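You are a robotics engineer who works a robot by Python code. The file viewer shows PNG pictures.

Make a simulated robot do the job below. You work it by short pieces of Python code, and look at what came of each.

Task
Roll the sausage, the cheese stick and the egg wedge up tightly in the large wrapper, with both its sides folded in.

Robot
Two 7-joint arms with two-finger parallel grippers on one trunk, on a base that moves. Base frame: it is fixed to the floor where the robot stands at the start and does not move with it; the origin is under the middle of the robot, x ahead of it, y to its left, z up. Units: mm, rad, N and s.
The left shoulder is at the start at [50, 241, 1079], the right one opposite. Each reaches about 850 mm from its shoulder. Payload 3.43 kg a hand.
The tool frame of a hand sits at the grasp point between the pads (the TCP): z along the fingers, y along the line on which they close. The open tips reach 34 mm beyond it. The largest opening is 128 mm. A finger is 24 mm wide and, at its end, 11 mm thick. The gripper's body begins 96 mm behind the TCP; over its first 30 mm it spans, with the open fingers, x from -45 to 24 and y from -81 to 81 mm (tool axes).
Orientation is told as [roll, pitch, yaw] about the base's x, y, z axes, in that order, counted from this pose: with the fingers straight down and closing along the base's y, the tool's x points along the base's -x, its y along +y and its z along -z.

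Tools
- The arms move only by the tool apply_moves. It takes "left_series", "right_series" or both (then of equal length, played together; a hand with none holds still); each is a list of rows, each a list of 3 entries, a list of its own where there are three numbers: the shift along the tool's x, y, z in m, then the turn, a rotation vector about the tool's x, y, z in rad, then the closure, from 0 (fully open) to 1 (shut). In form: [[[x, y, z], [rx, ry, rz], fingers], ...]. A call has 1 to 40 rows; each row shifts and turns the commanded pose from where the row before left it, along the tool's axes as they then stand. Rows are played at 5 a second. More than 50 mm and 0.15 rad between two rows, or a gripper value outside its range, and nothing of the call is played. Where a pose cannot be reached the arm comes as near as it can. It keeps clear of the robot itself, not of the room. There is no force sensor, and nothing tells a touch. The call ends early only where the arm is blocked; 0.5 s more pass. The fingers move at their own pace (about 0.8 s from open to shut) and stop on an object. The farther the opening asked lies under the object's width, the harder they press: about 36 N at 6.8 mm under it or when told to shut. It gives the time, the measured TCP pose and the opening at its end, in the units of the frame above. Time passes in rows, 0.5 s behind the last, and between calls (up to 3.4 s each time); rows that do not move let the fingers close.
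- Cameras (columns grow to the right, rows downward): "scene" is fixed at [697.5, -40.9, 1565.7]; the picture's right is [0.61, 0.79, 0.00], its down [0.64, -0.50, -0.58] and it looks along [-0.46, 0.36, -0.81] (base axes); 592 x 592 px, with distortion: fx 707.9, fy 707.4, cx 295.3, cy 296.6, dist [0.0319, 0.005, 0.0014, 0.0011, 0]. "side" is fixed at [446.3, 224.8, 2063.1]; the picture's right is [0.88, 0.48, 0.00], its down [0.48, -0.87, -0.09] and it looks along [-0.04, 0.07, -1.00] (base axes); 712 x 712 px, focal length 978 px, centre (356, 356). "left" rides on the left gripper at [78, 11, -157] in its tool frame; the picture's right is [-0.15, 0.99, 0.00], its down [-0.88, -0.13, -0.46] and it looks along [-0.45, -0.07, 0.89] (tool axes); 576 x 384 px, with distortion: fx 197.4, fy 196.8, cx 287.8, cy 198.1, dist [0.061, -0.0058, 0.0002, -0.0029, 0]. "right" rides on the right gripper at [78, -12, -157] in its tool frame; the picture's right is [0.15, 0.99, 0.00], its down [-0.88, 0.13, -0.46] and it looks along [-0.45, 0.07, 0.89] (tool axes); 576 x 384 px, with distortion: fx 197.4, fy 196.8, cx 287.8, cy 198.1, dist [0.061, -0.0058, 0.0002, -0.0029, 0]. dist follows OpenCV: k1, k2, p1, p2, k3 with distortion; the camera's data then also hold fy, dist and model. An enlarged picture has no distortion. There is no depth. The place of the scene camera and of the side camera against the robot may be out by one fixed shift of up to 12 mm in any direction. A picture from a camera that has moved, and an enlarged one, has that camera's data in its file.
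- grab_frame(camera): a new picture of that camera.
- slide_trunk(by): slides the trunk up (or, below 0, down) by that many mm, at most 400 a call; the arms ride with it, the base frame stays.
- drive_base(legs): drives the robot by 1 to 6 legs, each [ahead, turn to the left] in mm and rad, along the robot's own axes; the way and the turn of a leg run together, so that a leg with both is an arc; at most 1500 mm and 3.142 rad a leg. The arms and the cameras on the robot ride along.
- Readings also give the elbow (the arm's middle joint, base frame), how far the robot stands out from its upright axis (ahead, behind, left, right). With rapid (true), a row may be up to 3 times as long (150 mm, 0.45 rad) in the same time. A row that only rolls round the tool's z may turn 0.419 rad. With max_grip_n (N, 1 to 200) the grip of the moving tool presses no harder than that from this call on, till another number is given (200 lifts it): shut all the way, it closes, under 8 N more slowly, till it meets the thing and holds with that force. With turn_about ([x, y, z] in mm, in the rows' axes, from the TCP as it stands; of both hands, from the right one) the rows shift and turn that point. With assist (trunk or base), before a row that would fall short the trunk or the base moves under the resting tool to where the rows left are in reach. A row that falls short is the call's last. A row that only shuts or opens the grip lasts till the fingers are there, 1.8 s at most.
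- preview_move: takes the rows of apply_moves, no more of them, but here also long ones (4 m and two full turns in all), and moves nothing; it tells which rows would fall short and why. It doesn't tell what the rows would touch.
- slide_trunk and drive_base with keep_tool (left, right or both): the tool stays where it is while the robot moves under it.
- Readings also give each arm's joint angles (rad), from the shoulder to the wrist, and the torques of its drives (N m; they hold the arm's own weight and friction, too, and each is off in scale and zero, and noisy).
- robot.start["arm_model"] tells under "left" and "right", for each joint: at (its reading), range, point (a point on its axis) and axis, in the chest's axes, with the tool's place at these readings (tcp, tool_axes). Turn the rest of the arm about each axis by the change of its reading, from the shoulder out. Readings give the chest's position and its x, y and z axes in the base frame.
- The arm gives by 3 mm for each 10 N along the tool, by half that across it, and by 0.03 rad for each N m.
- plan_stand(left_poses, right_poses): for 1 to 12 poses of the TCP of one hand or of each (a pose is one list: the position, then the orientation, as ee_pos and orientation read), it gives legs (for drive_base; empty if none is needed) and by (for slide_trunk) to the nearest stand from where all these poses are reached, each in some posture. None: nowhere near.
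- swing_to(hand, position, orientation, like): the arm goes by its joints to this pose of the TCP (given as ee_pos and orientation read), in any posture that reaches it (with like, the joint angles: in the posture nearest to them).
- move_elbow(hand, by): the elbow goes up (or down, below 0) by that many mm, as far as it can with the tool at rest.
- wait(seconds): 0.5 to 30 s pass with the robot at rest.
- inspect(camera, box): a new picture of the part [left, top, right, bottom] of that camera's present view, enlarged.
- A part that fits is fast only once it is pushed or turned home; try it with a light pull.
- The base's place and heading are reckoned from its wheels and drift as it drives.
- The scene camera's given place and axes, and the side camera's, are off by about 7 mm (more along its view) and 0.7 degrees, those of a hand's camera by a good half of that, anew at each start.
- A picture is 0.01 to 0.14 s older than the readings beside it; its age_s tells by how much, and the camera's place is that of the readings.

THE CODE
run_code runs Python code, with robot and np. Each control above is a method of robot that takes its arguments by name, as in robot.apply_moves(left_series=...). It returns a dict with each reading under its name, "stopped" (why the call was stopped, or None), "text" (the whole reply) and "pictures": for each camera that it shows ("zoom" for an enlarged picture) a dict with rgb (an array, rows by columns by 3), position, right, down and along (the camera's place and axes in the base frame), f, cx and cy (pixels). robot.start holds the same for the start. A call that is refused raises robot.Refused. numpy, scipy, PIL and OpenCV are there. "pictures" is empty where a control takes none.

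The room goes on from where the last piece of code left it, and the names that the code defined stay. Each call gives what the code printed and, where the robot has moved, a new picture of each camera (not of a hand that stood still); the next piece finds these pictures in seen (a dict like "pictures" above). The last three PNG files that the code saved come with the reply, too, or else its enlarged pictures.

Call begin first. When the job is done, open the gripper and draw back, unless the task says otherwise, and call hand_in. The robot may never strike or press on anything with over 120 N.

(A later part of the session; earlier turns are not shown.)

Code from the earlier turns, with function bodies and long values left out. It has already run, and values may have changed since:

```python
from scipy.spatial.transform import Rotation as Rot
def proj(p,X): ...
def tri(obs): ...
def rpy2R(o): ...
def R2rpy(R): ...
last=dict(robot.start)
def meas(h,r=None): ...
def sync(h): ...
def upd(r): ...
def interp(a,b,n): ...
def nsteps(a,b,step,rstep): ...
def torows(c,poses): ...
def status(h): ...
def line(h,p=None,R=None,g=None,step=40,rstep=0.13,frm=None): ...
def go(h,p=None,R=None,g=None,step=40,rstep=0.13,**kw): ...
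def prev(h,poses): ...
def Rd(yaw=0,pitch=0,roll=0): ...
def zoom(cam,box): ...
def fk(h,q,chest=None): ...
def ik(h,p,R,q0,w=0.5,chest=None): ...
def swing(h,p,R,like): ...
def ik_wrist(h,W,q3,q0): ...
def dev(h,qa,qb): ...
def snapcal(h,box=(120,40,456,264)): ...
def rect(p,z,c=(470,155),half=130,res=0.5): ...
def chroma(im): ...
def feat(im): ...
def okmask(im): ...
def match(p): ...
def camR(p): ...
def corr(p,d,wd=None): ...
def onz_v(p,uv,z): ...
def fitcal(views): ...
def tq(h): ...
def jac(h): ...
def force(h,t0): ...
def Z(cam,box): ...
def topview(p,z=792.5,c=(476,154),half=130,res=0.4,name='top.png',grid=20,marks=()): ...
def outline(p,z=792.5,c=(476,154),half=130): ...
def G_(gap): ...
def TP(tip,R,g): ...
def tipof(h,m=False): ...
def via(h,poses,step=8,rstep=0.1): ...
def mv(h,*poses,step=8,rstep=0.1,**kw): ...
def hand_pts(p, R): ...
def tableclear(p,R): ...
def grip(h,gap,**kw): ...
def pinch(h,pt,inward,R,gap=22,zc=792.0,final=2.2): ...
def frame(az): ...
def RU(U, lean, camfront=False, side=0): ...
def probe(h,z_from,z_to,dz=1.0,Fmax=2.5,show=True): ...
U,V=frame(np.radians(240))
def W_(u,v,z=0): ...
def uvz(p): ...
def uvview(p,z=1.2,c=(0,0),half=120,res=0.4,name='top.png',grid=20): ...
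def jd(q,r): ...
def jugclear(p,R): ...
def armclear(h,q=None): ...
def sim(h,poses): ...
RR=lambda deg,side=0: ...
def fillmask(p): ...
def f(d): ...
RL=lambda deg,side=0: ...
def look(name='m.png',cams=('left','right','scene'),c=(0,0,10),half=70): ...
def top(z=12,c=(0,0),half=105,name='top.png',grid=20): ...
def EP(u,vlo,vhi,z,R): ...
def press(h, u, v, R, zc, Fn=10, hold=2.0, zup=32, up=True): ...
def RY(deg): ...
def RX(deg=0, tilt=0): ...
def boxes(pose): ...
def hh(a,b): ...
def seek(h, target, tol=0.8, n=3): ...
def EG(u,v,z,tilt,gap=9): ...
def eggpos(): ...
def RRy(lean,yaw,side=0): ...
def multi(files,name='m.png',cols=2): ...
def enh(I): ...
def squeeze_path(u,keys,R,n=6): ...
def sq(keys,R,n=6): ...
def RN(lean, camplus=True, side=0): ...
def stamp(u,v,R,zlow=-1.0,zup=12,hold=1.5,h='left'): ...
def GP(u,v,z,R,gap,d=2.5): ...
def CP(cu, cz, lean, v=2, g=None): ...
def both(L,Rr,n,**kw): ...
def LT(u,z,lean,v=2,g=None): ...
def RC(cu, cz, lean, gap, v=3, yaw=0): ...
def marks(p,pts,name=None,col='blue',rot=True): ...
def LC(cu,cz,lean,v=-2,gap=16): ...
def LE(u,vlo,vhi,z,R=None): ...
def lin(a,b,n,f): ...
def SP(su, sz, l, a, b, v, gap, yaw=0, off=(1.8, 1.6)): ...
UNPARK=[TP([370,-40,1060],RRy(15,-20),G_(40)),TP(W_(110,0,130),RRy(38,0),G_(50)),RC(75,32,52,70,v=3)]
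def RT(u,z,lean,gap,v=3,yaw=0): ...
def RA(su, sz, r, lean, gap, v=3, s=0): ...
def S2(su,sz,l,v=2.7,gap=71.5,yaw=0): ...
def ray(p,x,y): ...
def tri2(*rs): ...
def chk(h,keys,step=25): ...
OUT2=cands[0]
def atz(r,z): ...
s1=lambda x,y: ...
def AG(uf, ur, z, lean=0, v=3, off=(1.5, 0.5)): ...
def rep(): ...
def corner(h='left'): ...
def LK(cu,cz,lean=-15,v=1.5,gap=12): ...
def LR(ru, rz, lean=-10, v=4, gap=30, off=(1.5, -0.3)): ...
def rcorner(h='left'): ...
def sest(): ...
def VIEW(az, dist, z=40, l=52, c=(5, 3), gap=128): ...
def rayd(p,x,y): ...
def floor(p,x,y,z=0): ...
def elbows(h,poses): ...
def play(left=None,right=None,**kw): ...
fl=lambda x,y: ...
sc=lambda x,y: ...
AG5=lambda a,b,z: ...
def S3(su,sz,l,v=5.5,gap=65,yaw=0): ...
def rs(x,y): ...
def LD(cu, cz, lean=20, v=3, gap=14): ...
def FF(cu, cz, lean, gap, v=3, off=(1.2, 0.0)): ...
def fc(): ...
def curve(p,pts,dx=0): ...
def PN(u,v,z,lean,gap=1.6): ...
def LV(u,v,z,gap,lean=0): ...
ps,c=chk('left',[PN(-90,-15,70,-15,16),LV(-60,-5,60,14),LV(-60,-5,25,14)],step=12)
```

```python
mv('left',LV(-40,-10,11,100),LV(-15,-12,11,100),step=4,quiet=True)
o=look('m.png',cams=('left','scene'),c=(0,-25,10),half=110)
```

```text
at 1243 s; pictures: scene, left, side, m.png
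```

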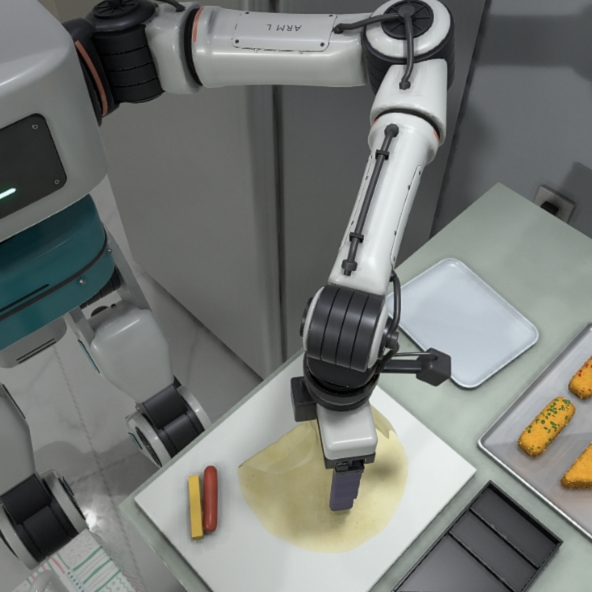

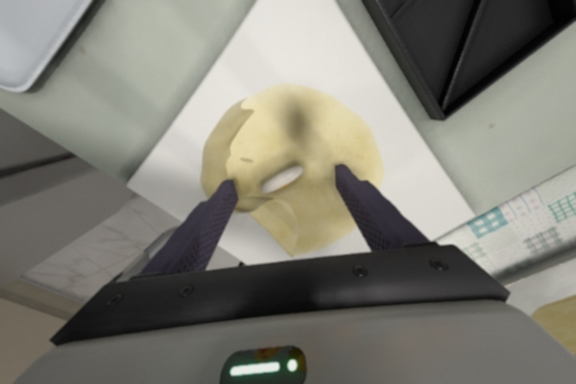

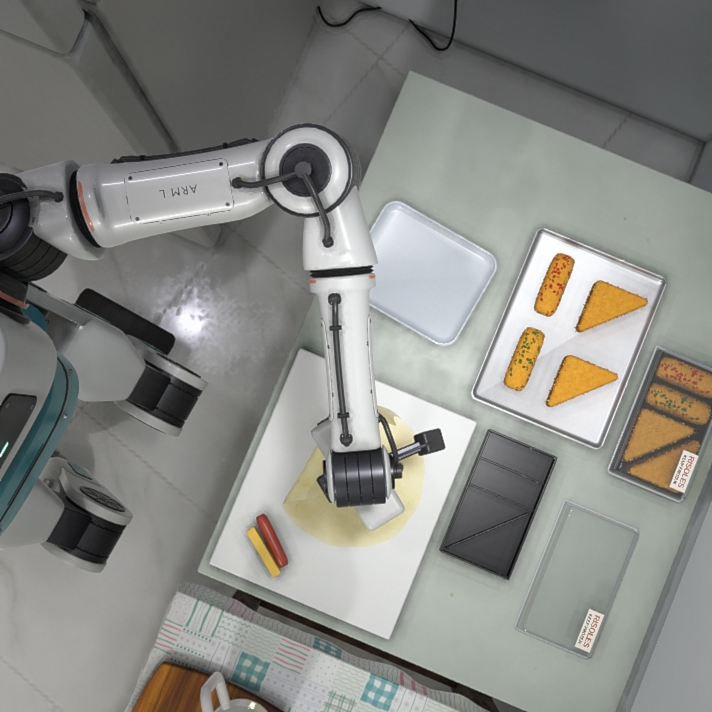

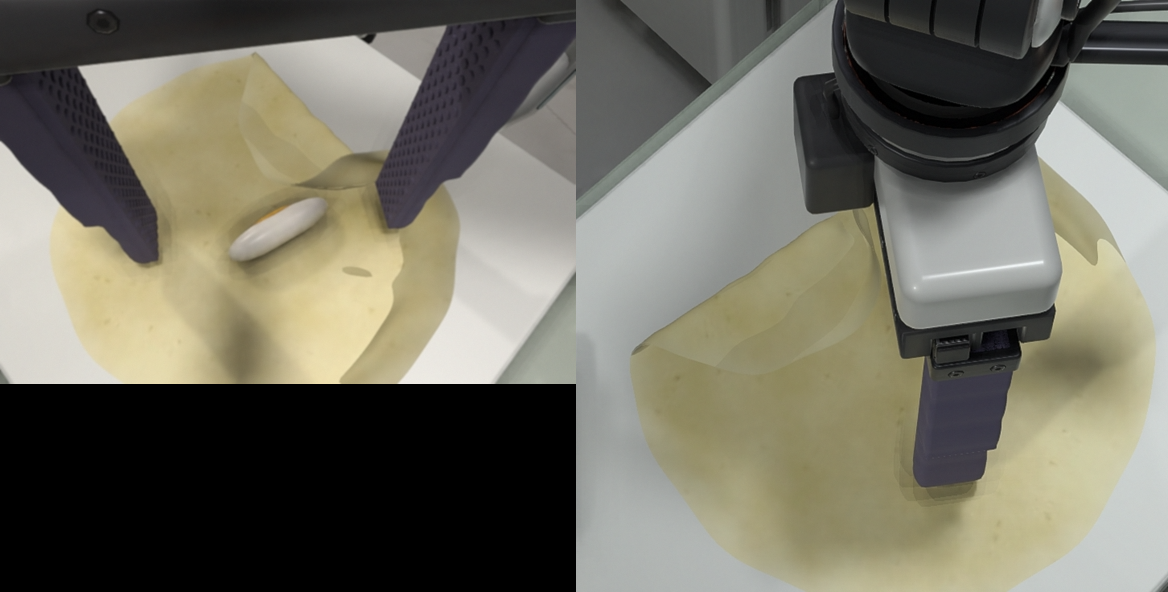

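```python
mv('left',LV(-25,-10,12,100),LV(-28,-8,50,100),step=5,quiet=True)
ps,c=chk('left',[LV(-110,-5,80,100,-30)],step=15);print(c);play(left=ps,quiet=True)
t=top(z=4,c=(0,0),half=140,name='top.png')
o=look('m.png',cams=('left','scene'),c=(0,-40,5),half=80)
```

```text
(308, 378, 233, 175)
at 1248 s; pictures: scene, left, side, top.png, m.png
```

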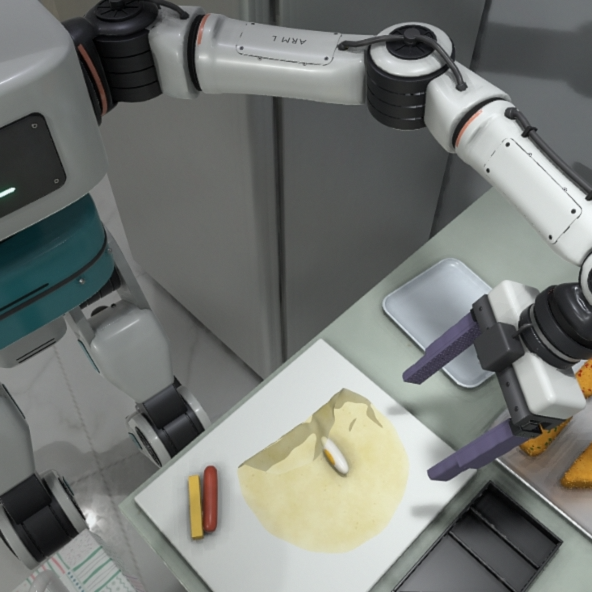

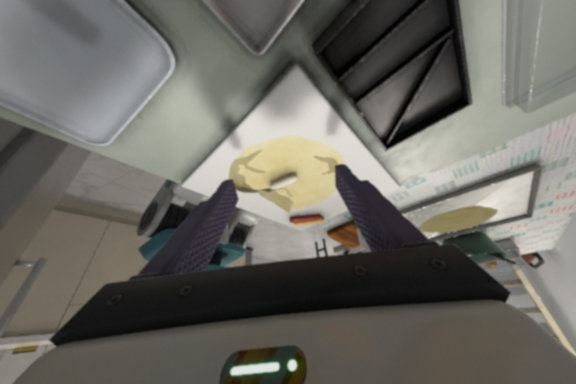

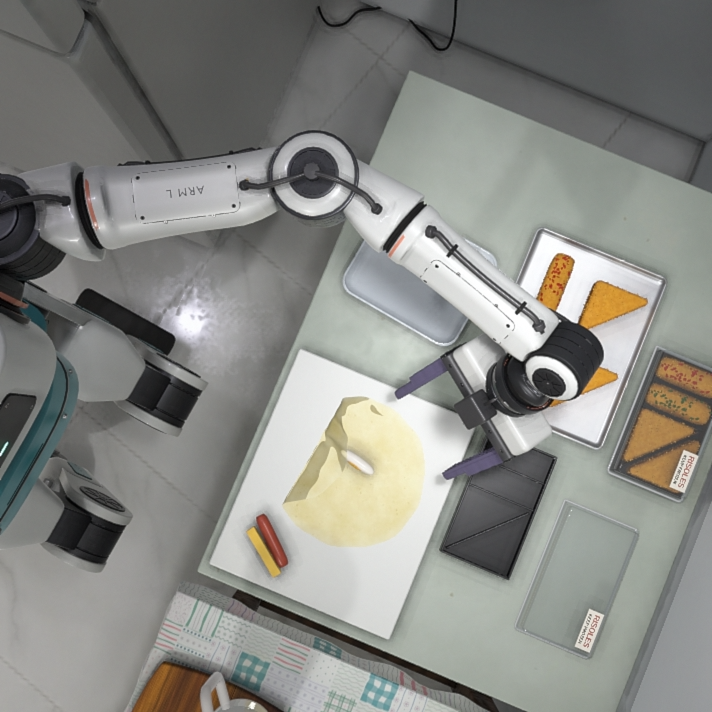

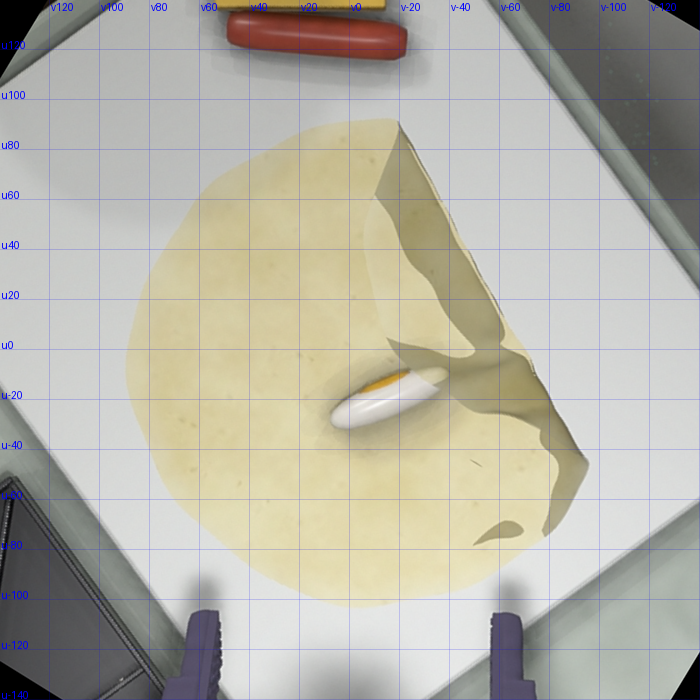

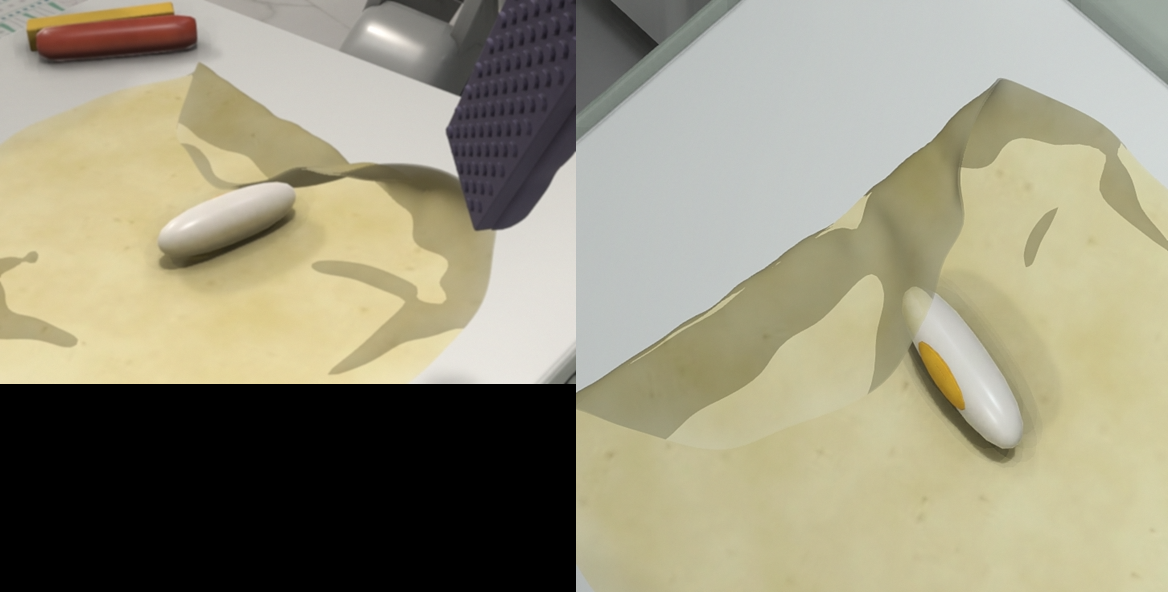

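```python
curve(o['scene'],[(872,390),(905,335),(935,295),(950,250),(963,212),(962,165),(998,80)],576)
t=top(z=14,c=(-15,-50),half=55,name='top.png',grid=10)
```

```text
(872, 390) [(5.0, -15.1), (5.5, -12.6), (6.0, -10.2), (6.5, -7.7), (7.0, -5.3)]
(905, 335) [(-6.3, -29.2), (-5.7, -26.6), (-5.1, -24.1), (-4.5, -21.5), (-3.9, -18.9)]
(935, 295) [(-16.3, -39.4), (-15.6, -36.7), (-14.9, -34.1), (-14.2, -31.5), (-13.5, -28.8)]
(950, 250) [(-22.6, -51.8), (-21.8, -49.1), (-21.1, -46.3), (-20.4, -43.6), (-19.7, -40.9)]
(963, 212) [(-28.1, -62.5), (-27.3, -59.7), (-26.6, -56.8), (-25.8, -54.0), (-25.0, -51.2)]
(962, 165) [(-30.4, -76.6), (-29.6, -73.7), (-28.8, -70.7), (-28.0, -67.8), (-27.2, -64.9)]
(998, 80) [(-45.1, -101.3), (-44.2, -98.2), (-43.3, -95.1), (-42.4, -91.9), (-41.5, -88.8)]
at 1248 s; pictures: top.png
```

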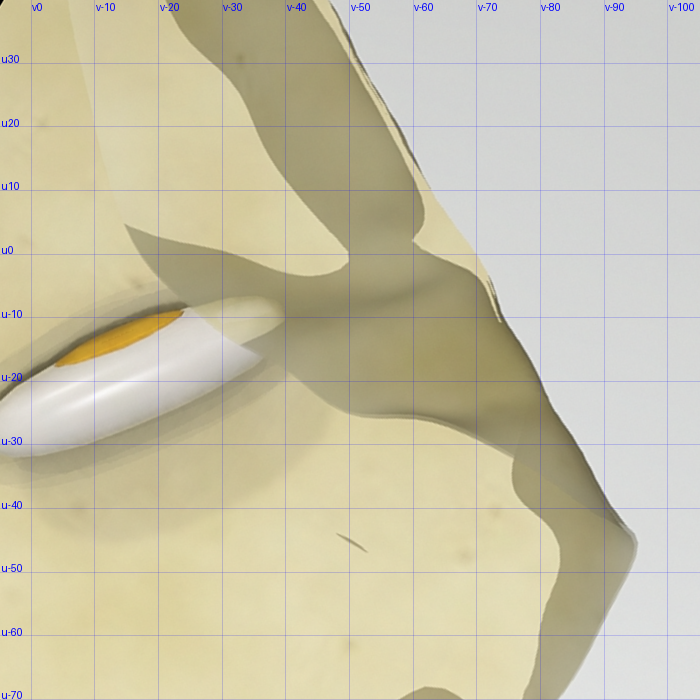

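```python
def FR(cu,cz,lean,gap,v=3,off=(1.0,0.0)):
    # left RN pose by the inner corner of the rear fingertip
    a=np.radians(lean);la=np.array([np.cos(a),-np.sin(a)])
    t=np.array([cu,cz])+la*gap/2+np.array(off)
    return TP(W_(t[0],v,t[1]),RN(lean,False),G_(gap))
ps,c=chk('left',[PN(-80,-35,80,-25,40),FR(-50,35,-35,26,v=-56),FR(-44,13,-35,26,v=-56)],step=12);print(c);play(left=ps,quiet=True);fc()
mv('left',FR(-38,11.5,-35,26,v=-56),FR(-15,11.5,-35,26,v=-56),step=3,quiet=True);fc()
play(left=[FR(-15,12+0.12*(26-g),-35,g,v=-56) for g in(22,18,14,10,6,3,1.6,1.6,1.6)],quiet=True);fc()
mv('left',PN(-12,-62,30,-32),PN(-6,-74,42,-25),step=4,quiet=True);fc()
o=look('m.png',cams=('left','scene'),c=(10,-45,15),half=85)
```

```text
(414, 484, 305, 75)
lean -35.1 gap 28.3 front [-23.6 -57.   30.4] rear [-46.8 -57.   14.1]
lean -35.1 gap 31.7 front [  8.5 -56.8  30.1] rear [-17.5 -56.8  11.9]
lean -35.1 gap 1.6 front [-14.2 -57.6  18.4] rear [-15.5 -57.6  17.5]
lean -25.2 gap 1.6 front [ -8.1 -75.9  44.8] rear [ -9.6 -75.9  44.1]
at 1261 s; pictures: scene, left, side, m.png
```

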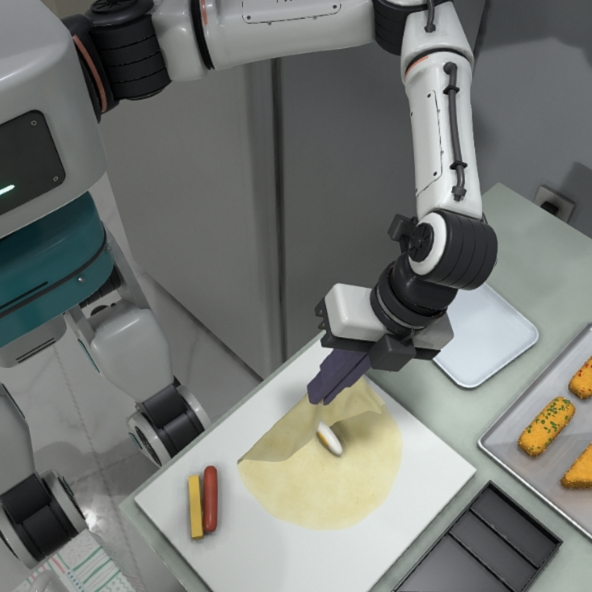

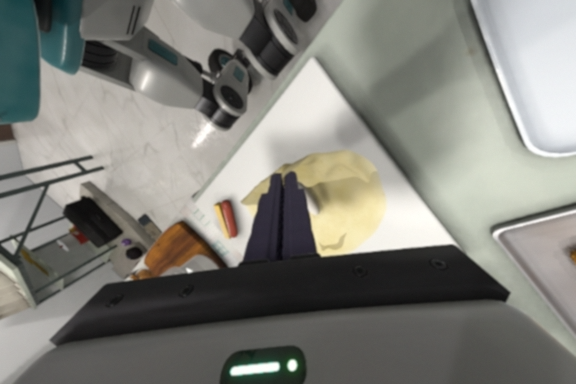

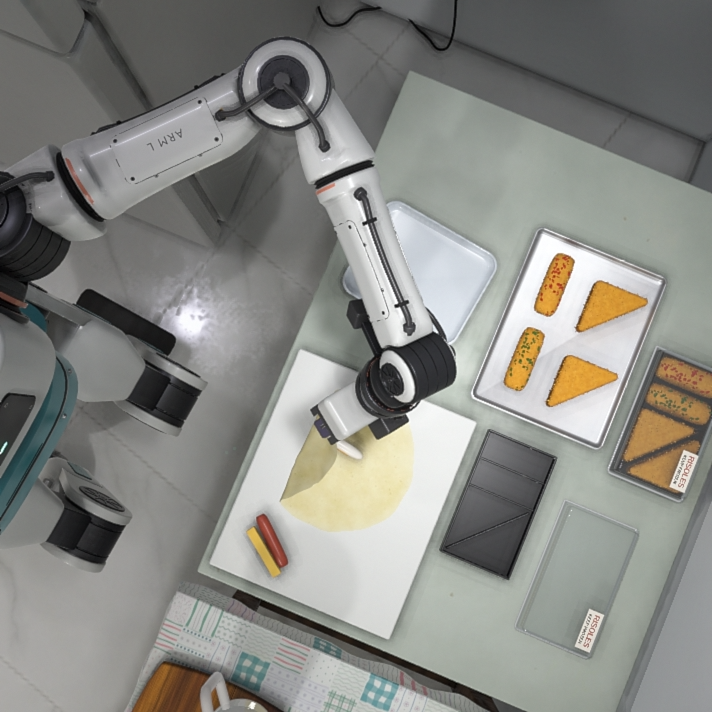

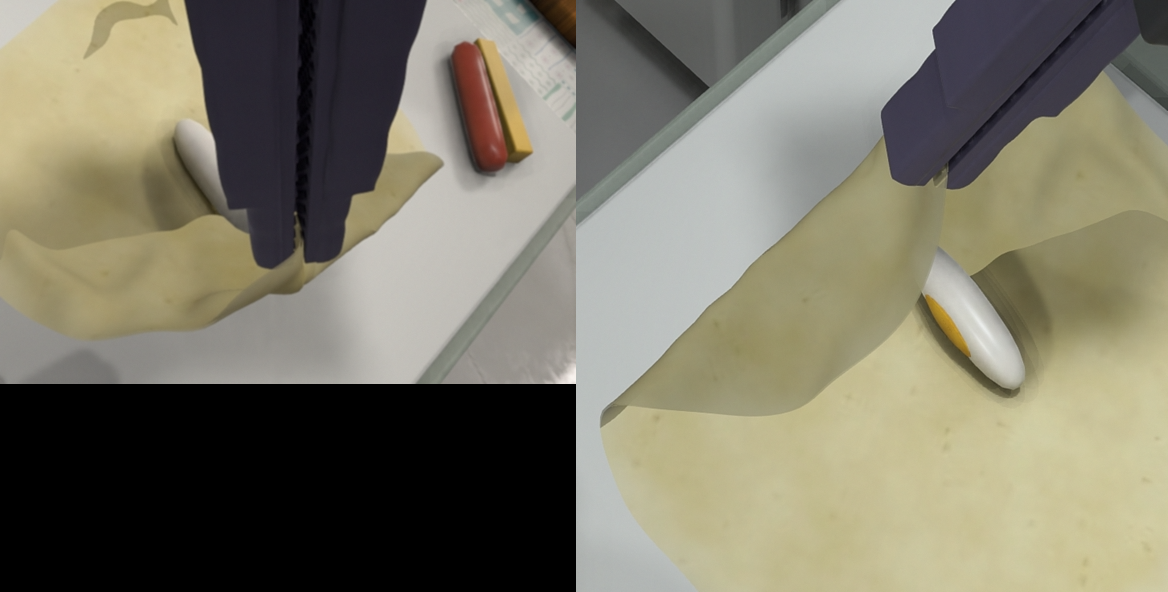

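```python
ps,c=chk('right',UNPARK[:2]+[RC(70,45,53,36,v=5,yaw=-3),RC(45,14,54,36,v=5,yaw=-3)],step=20);print(c)
if c[0]>15 and c[1]>10 and c[2]>12:
    play(right=ps,quiet=True);t0=tq('right');print(rcorner())
    for z in(5,1.5,0.0):
        mv('right',RC(45,z,54,36,v=5,yaw=-3),step=3,quiet=True);print(rcorner(),force('right',t0).round(1))
o=look('m.png',cams=('left','right','scene'),c=(10,-45,15),half=100)
```

```text
(41, 48, 25, 41)
[ -8.1 -87.2  44.6]
[ -8.  -87.2  44.5] [ 1.8  2.8 -2.8]
[ -8.  -87.2  44.6] [ 1.5  3.5 -2.4]
[ -8.  -87.3  44.6] [ 1.7  3.9 -3.2]
at 1269 s; pictures: scene, right, side, m.png
```

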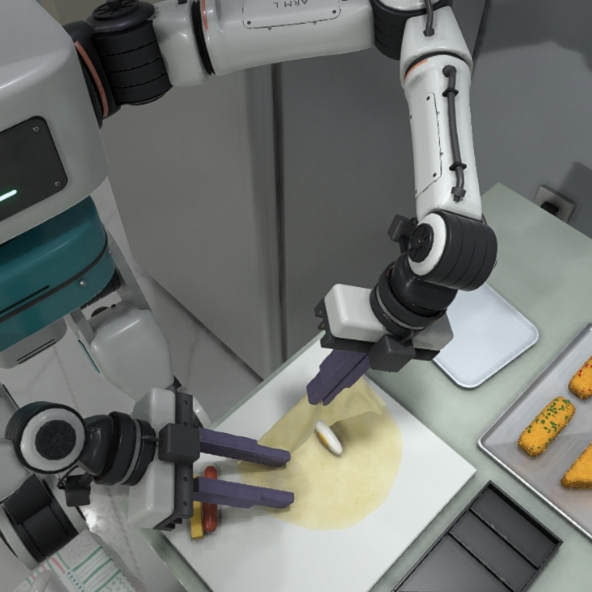

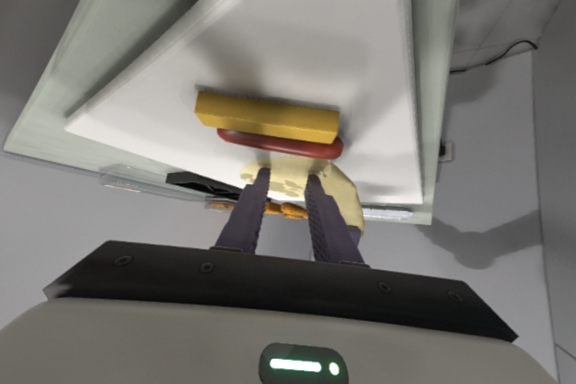

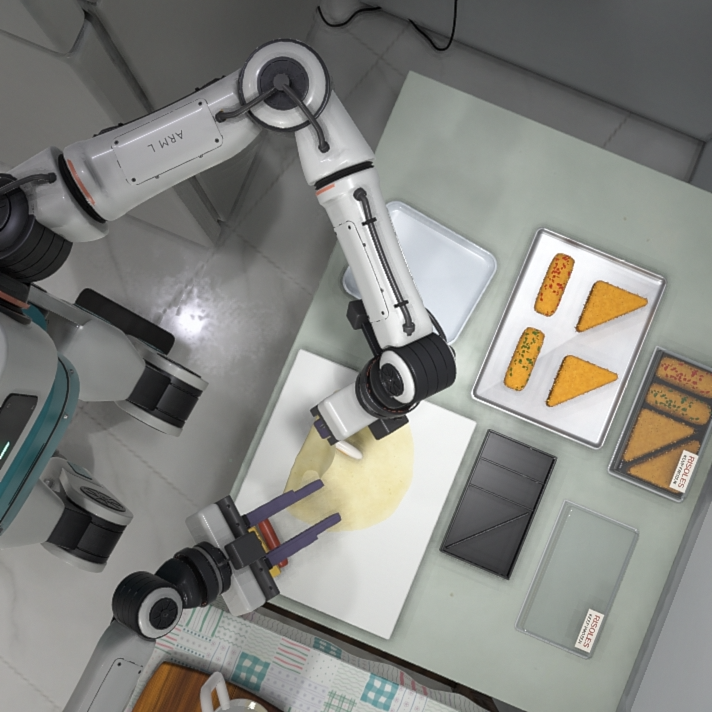

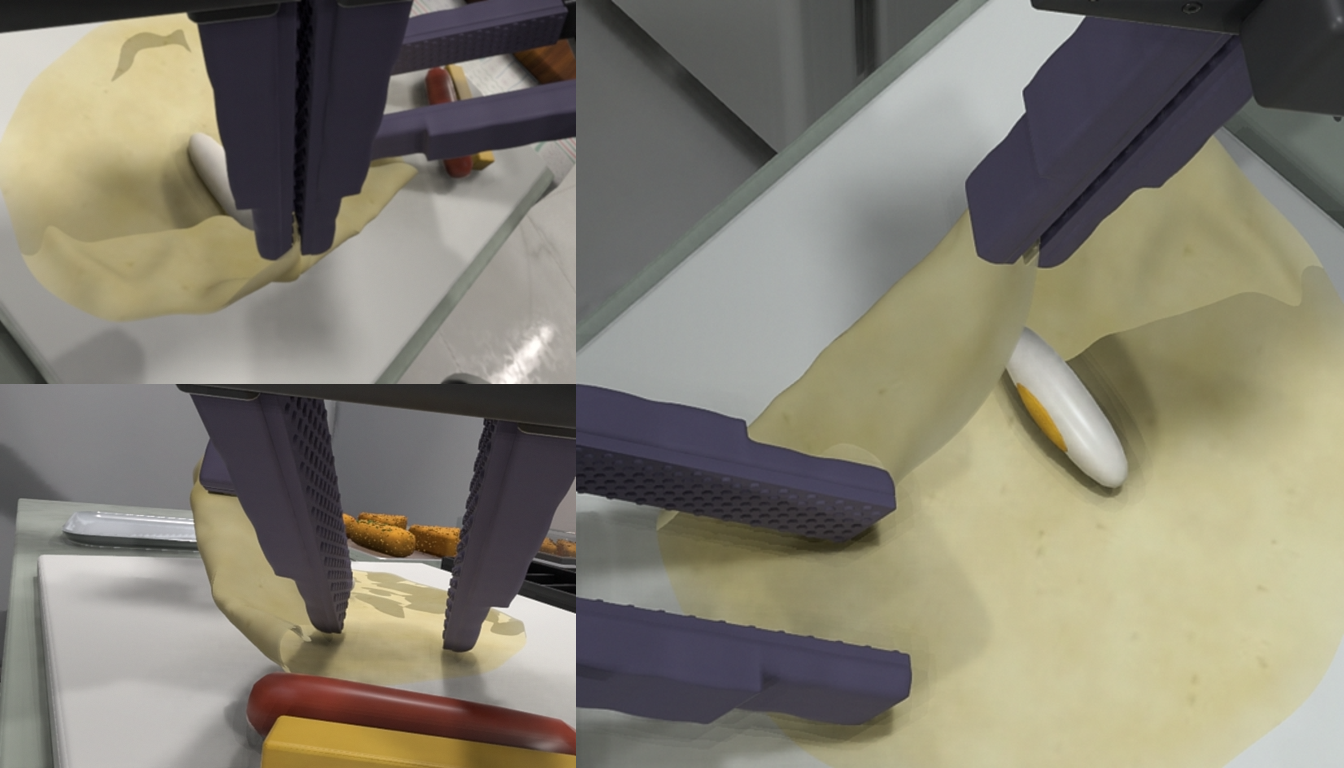

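```python
mv('right',RC(45,9,54,36,v=5,yaw=-3),RC(45,9,54,36,v=19,yaw=-3),step=4,quiet=True)
mv('right',RC(45,0.2,54,36,v=19,yaw=-3),step=3,quiet=True);print(rcorner('right'))
def RY(yaw,out=0):
    # left: RL(0) turned by yaw about the vertical; out>0 leans the body toward -V of that frame
    return Rot.from_rotvec([0,0,np.radians(yaw)]).as_matrix()@RL(0,out)
for s in(20,-20): print(s,(-RL(0,s)[:,2])@V)
print(RN(0,False).round(2),RY(90).round(2))
o=look('m.png',cams=('left','right','scene'),c=(10,-45,15),half=100)
```

```text
[33.7 19.8 21.8]
20 -0.34202014332566866
-20 0.34202014332566866
[[-0.87  0.5   0.  ]
 [ 0.5   0.87  0.  ]
 [ 0.    0.   -1.  ]] [[-0.87  0.5   0.  ]
 [ 0.5   0.87  0.  ]
 [ 0.    0.   -1.  ]]
at 1272 s; pictures: scene, right, side, m.png
```

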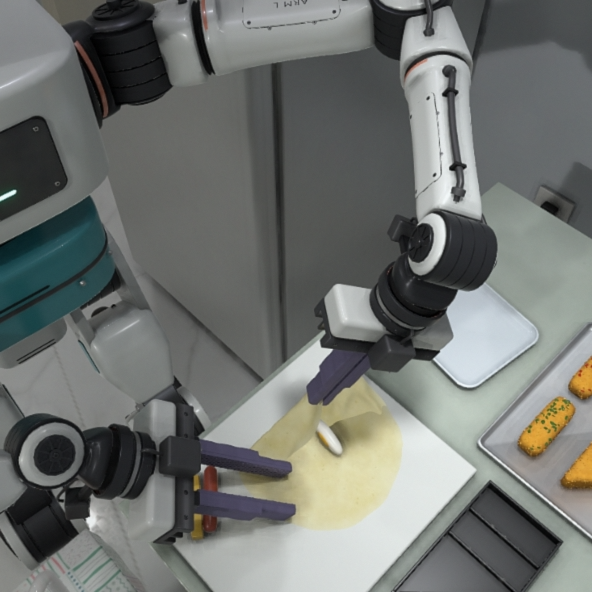

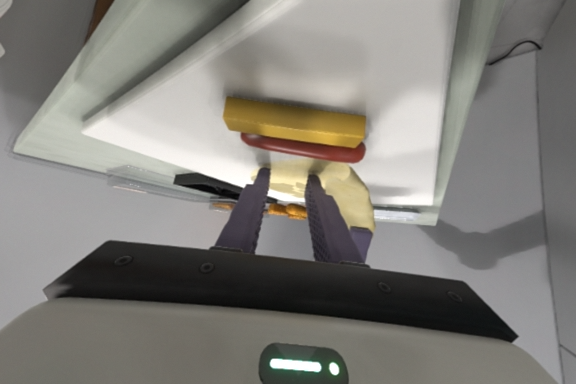

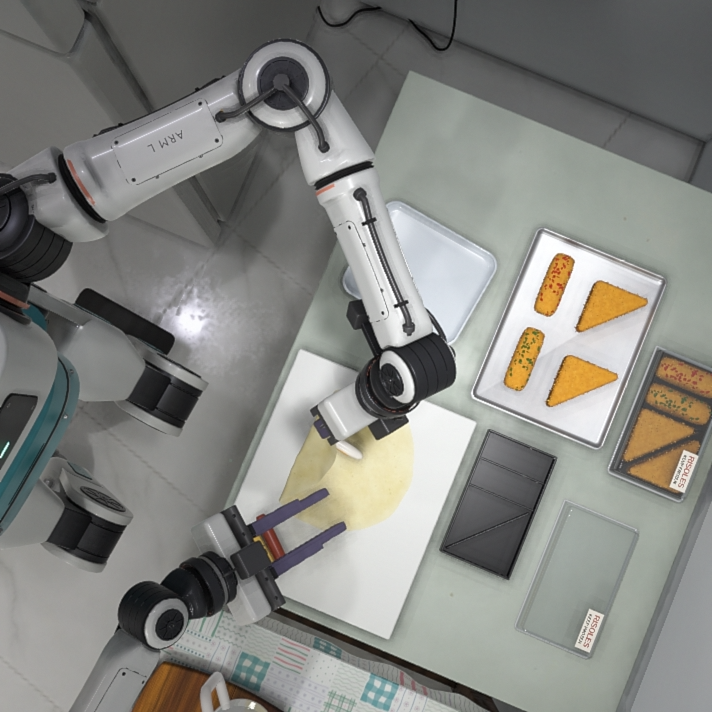

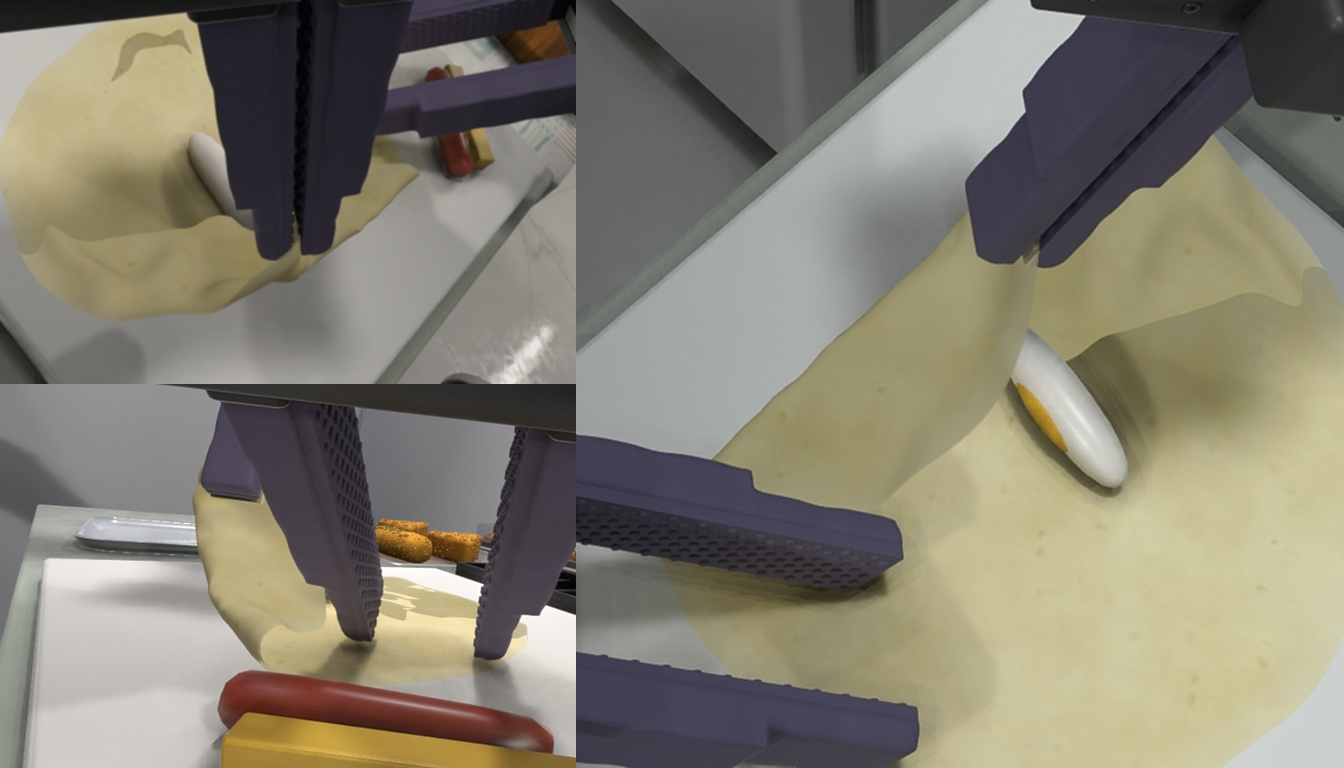

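```python
g=G_(1.6)
keys=[TP(W_(-6,-86,40),Rot.from_rotvec([0,0,np.radians(-35)]).as_matrix()@RN(-12,False),g),TP(W_(-4,-98,30),RY(25,10),g),TP(W_(-4,-108,17),RY(12,25),g)]
ps,c=chk('left',keys,step=5);print(c,elbows('left',ps)[[0,-1]].round(0))
if c[0]>15 and c[1]>10:
    t0=tq('left');play(left=ps,quiet=True);print(uvz(tipof('left',True)).round(1))
o=look('m.png',cams=('left','right','scene'),c=(10,-55,10),half=110)
```

```text
(301, 29, 229, 96) [[ 237.  484. 1126.]
 [ 154.  530. 1124.]]
[  -4.  -107.7   18.3]
at 1276 s; pictures: scene, left, side, m.png
```

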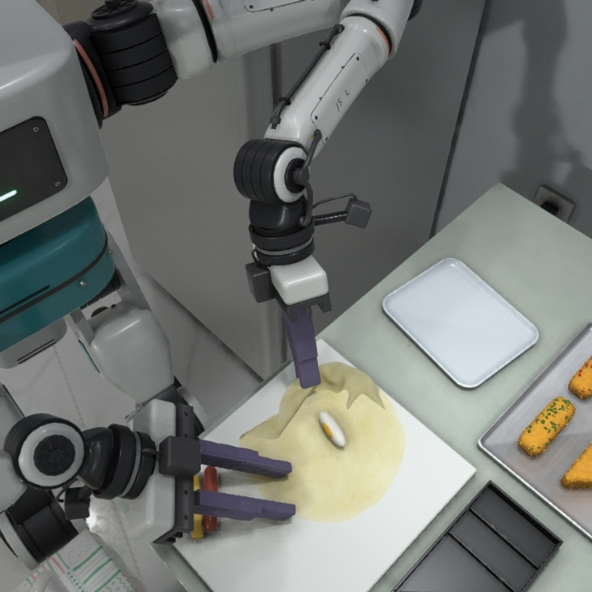

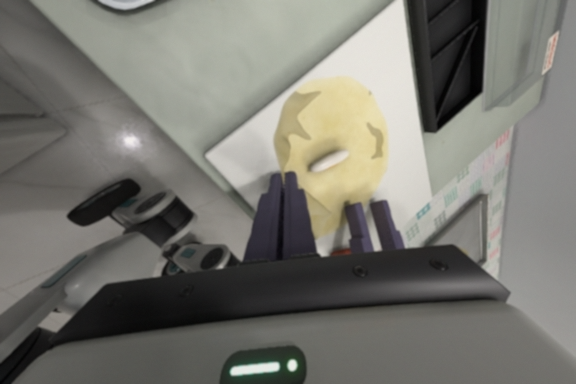

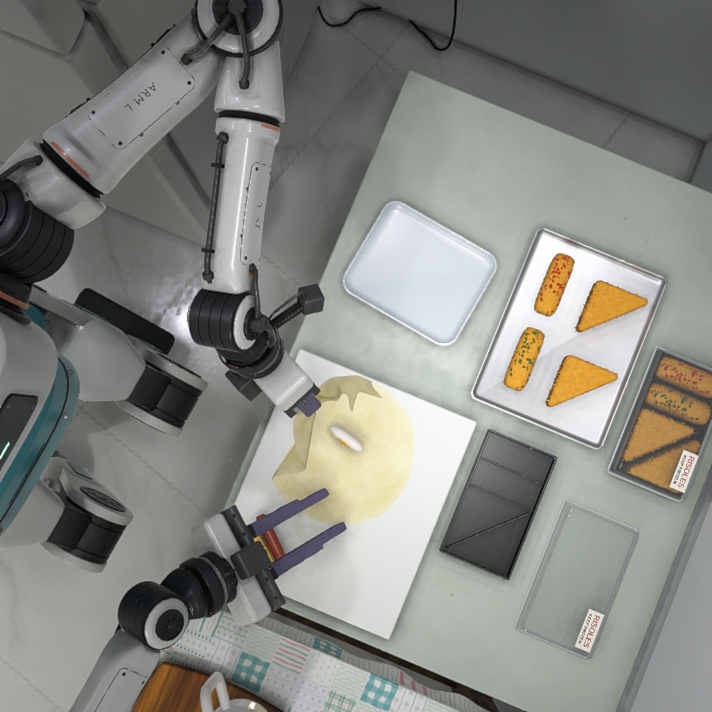

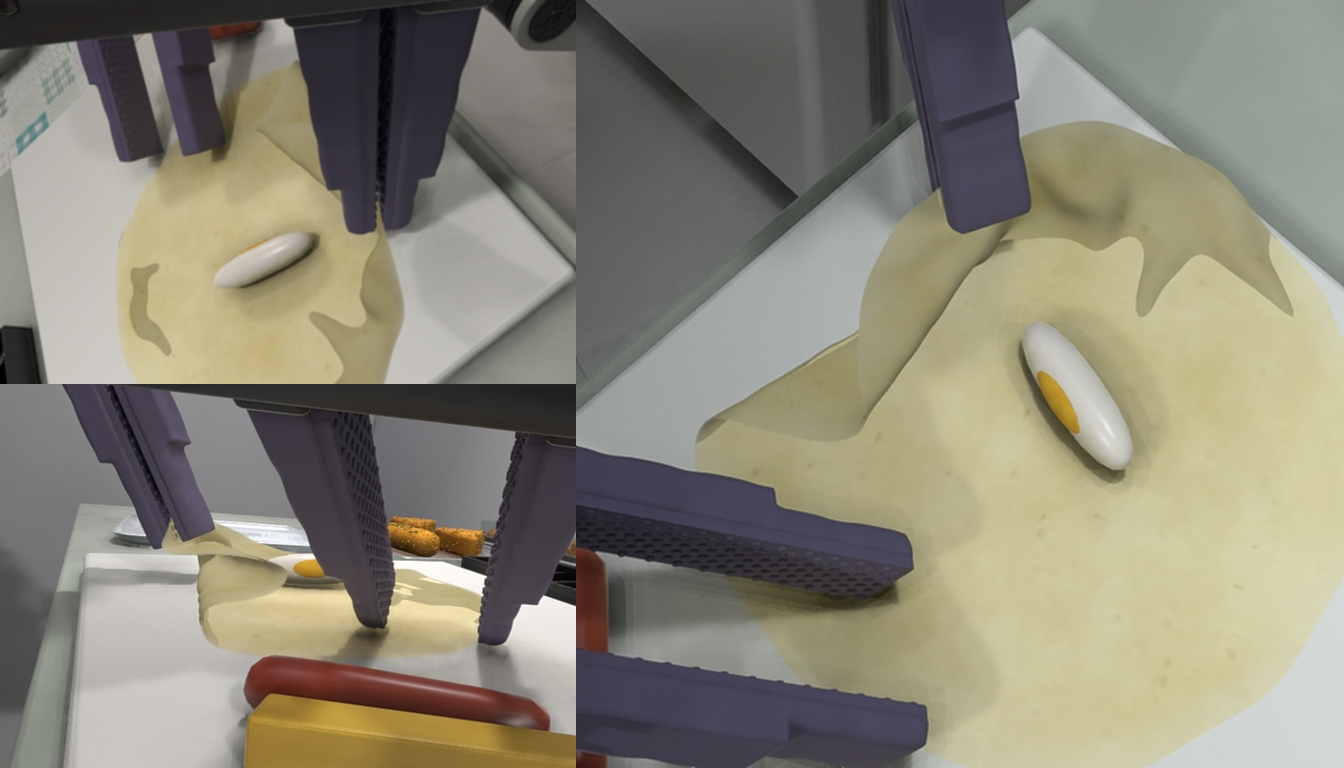

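```python
grip('left',9)
ps,c=chk('left',[TP(W_(-8,-108,40),RY(12,18),G_(12)),TP(W_(-50,-50,70),RL(-15),G_(30)),LV(-95,-10,70,30,-30)],step=14);print(c,elbows('left',ps)[:,0].min().round(0))
play(left=ps,quiet=True)
t=top(z=4,c=(0,-30),half=140,name='top.png')
o=look('m.png',cams=('left','right','scene'),c=(30,-55,10),half=90)
```

```text
left gap 9.0
(348, 64, 271, 115) 159.0
at 1282 s; pictures: scene, left, side, top.png, m.png
```

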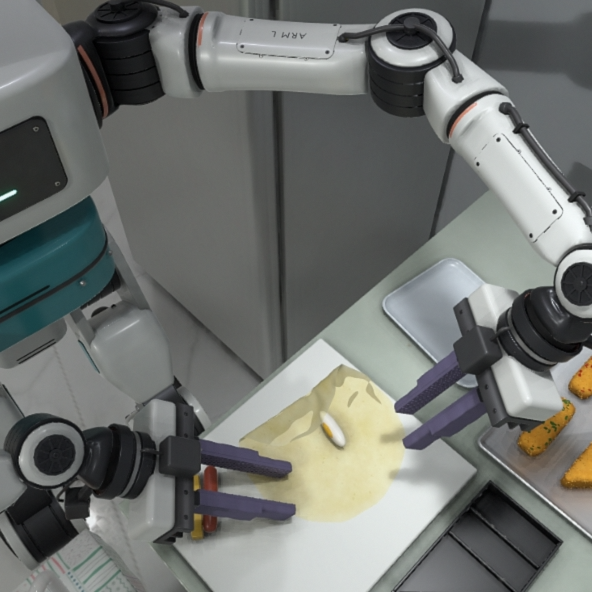

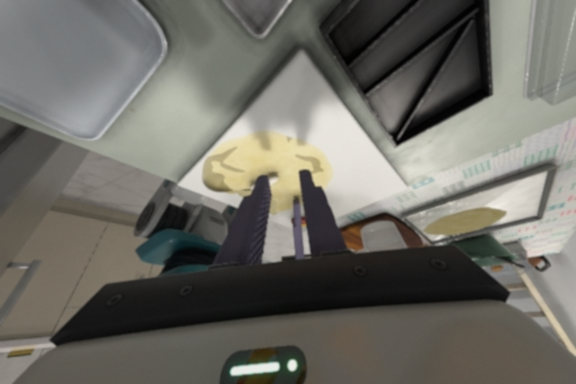

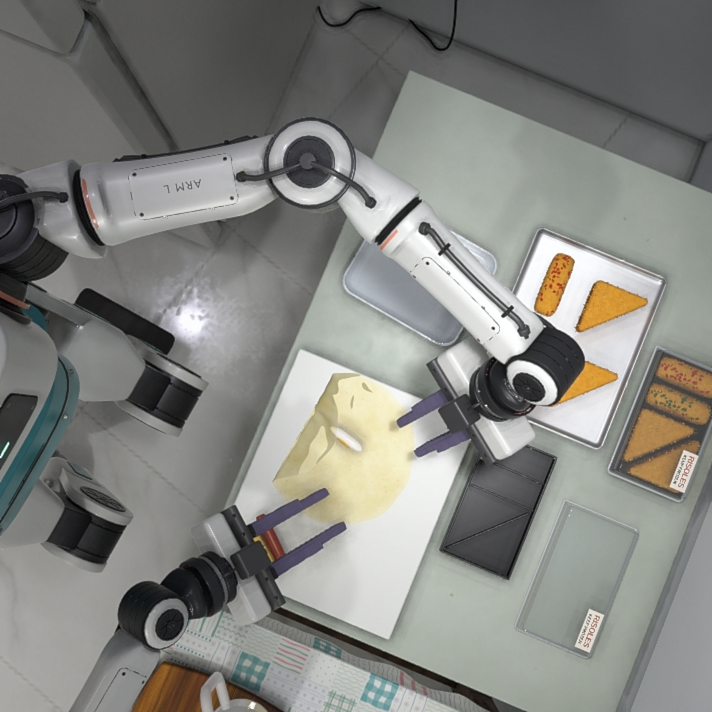

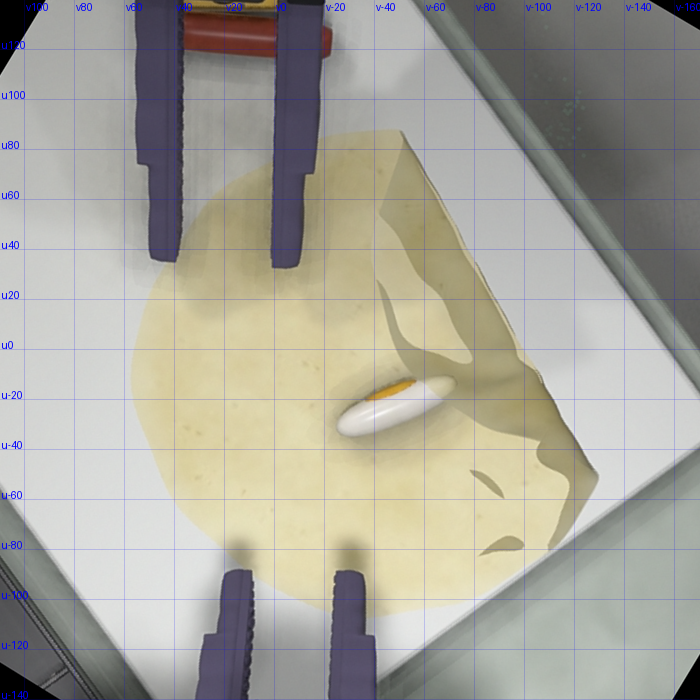

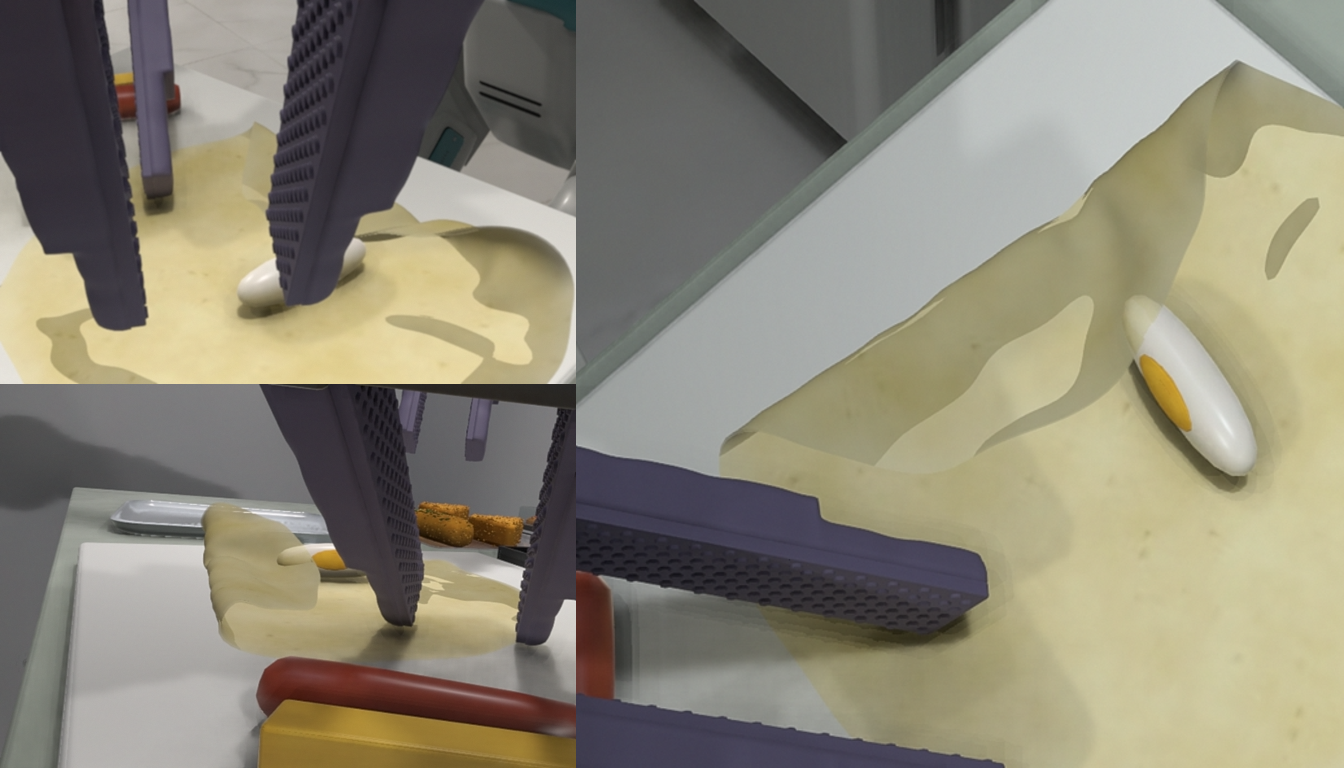

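```python
mv('right',RC(48,20,54,36,v=17,yaw=-3),step=5,quiet=True)
ps,c=chk('right',[RC(90,40,53,50,v=5,yaw=-8),RC(135,50,53,70,v=-5,yaw=-18)]+OUT2,step=22);print(c)
if c[0]>15 and c[1]>10 and c[2]>12: play(right=ps,quiet=True)
def RZ(yaw): return Rot.from_rotvec([0,0,np.radians(yaw)]).as_matrix()
ps,c=chk('left',[PN(-40,15,70,-10,60),PN(-10,22,20,0,64)],step=14);print(c);play(left=ps,quiet=True);t0=tq('left')
for z in(6,2.5,1.0,0.0):
    mv('left',PN(-10,22,z,0,64),step=3,quiet=True);fc();print(force('left',t0).round(1))
o=look('m.png',cams=('left','scene'),c=(-10,0,5),half=110)
```

```text
(51, 133, 26, 55)
(243, 351, 174, 145)
lean -0.2 gap 63.6 front [21.2 22.   9. ] rear [-42.4  22.    8.8]
[-0.7  0.9  1.1]
lean -0.2 gap 63.6 front [20.3 21.4  4.4] rear [-43.3  21.4   4.2]
[ 0.8 -0.8 -1.2]
lean -0.2 gap 63.6 front [20.5 20.7  3.3] rear [-43.1  20.7   3.1]
[ 1.  -1.4 -1.3]
lean -0.2 gap 63.6 front [20.8 20.5  3. ] rear [-42.8  20.5   2.8]
[ 0.9 -1.3 -1.4]
at 1297 s; pictures: scene, right, left, side, m.png
```

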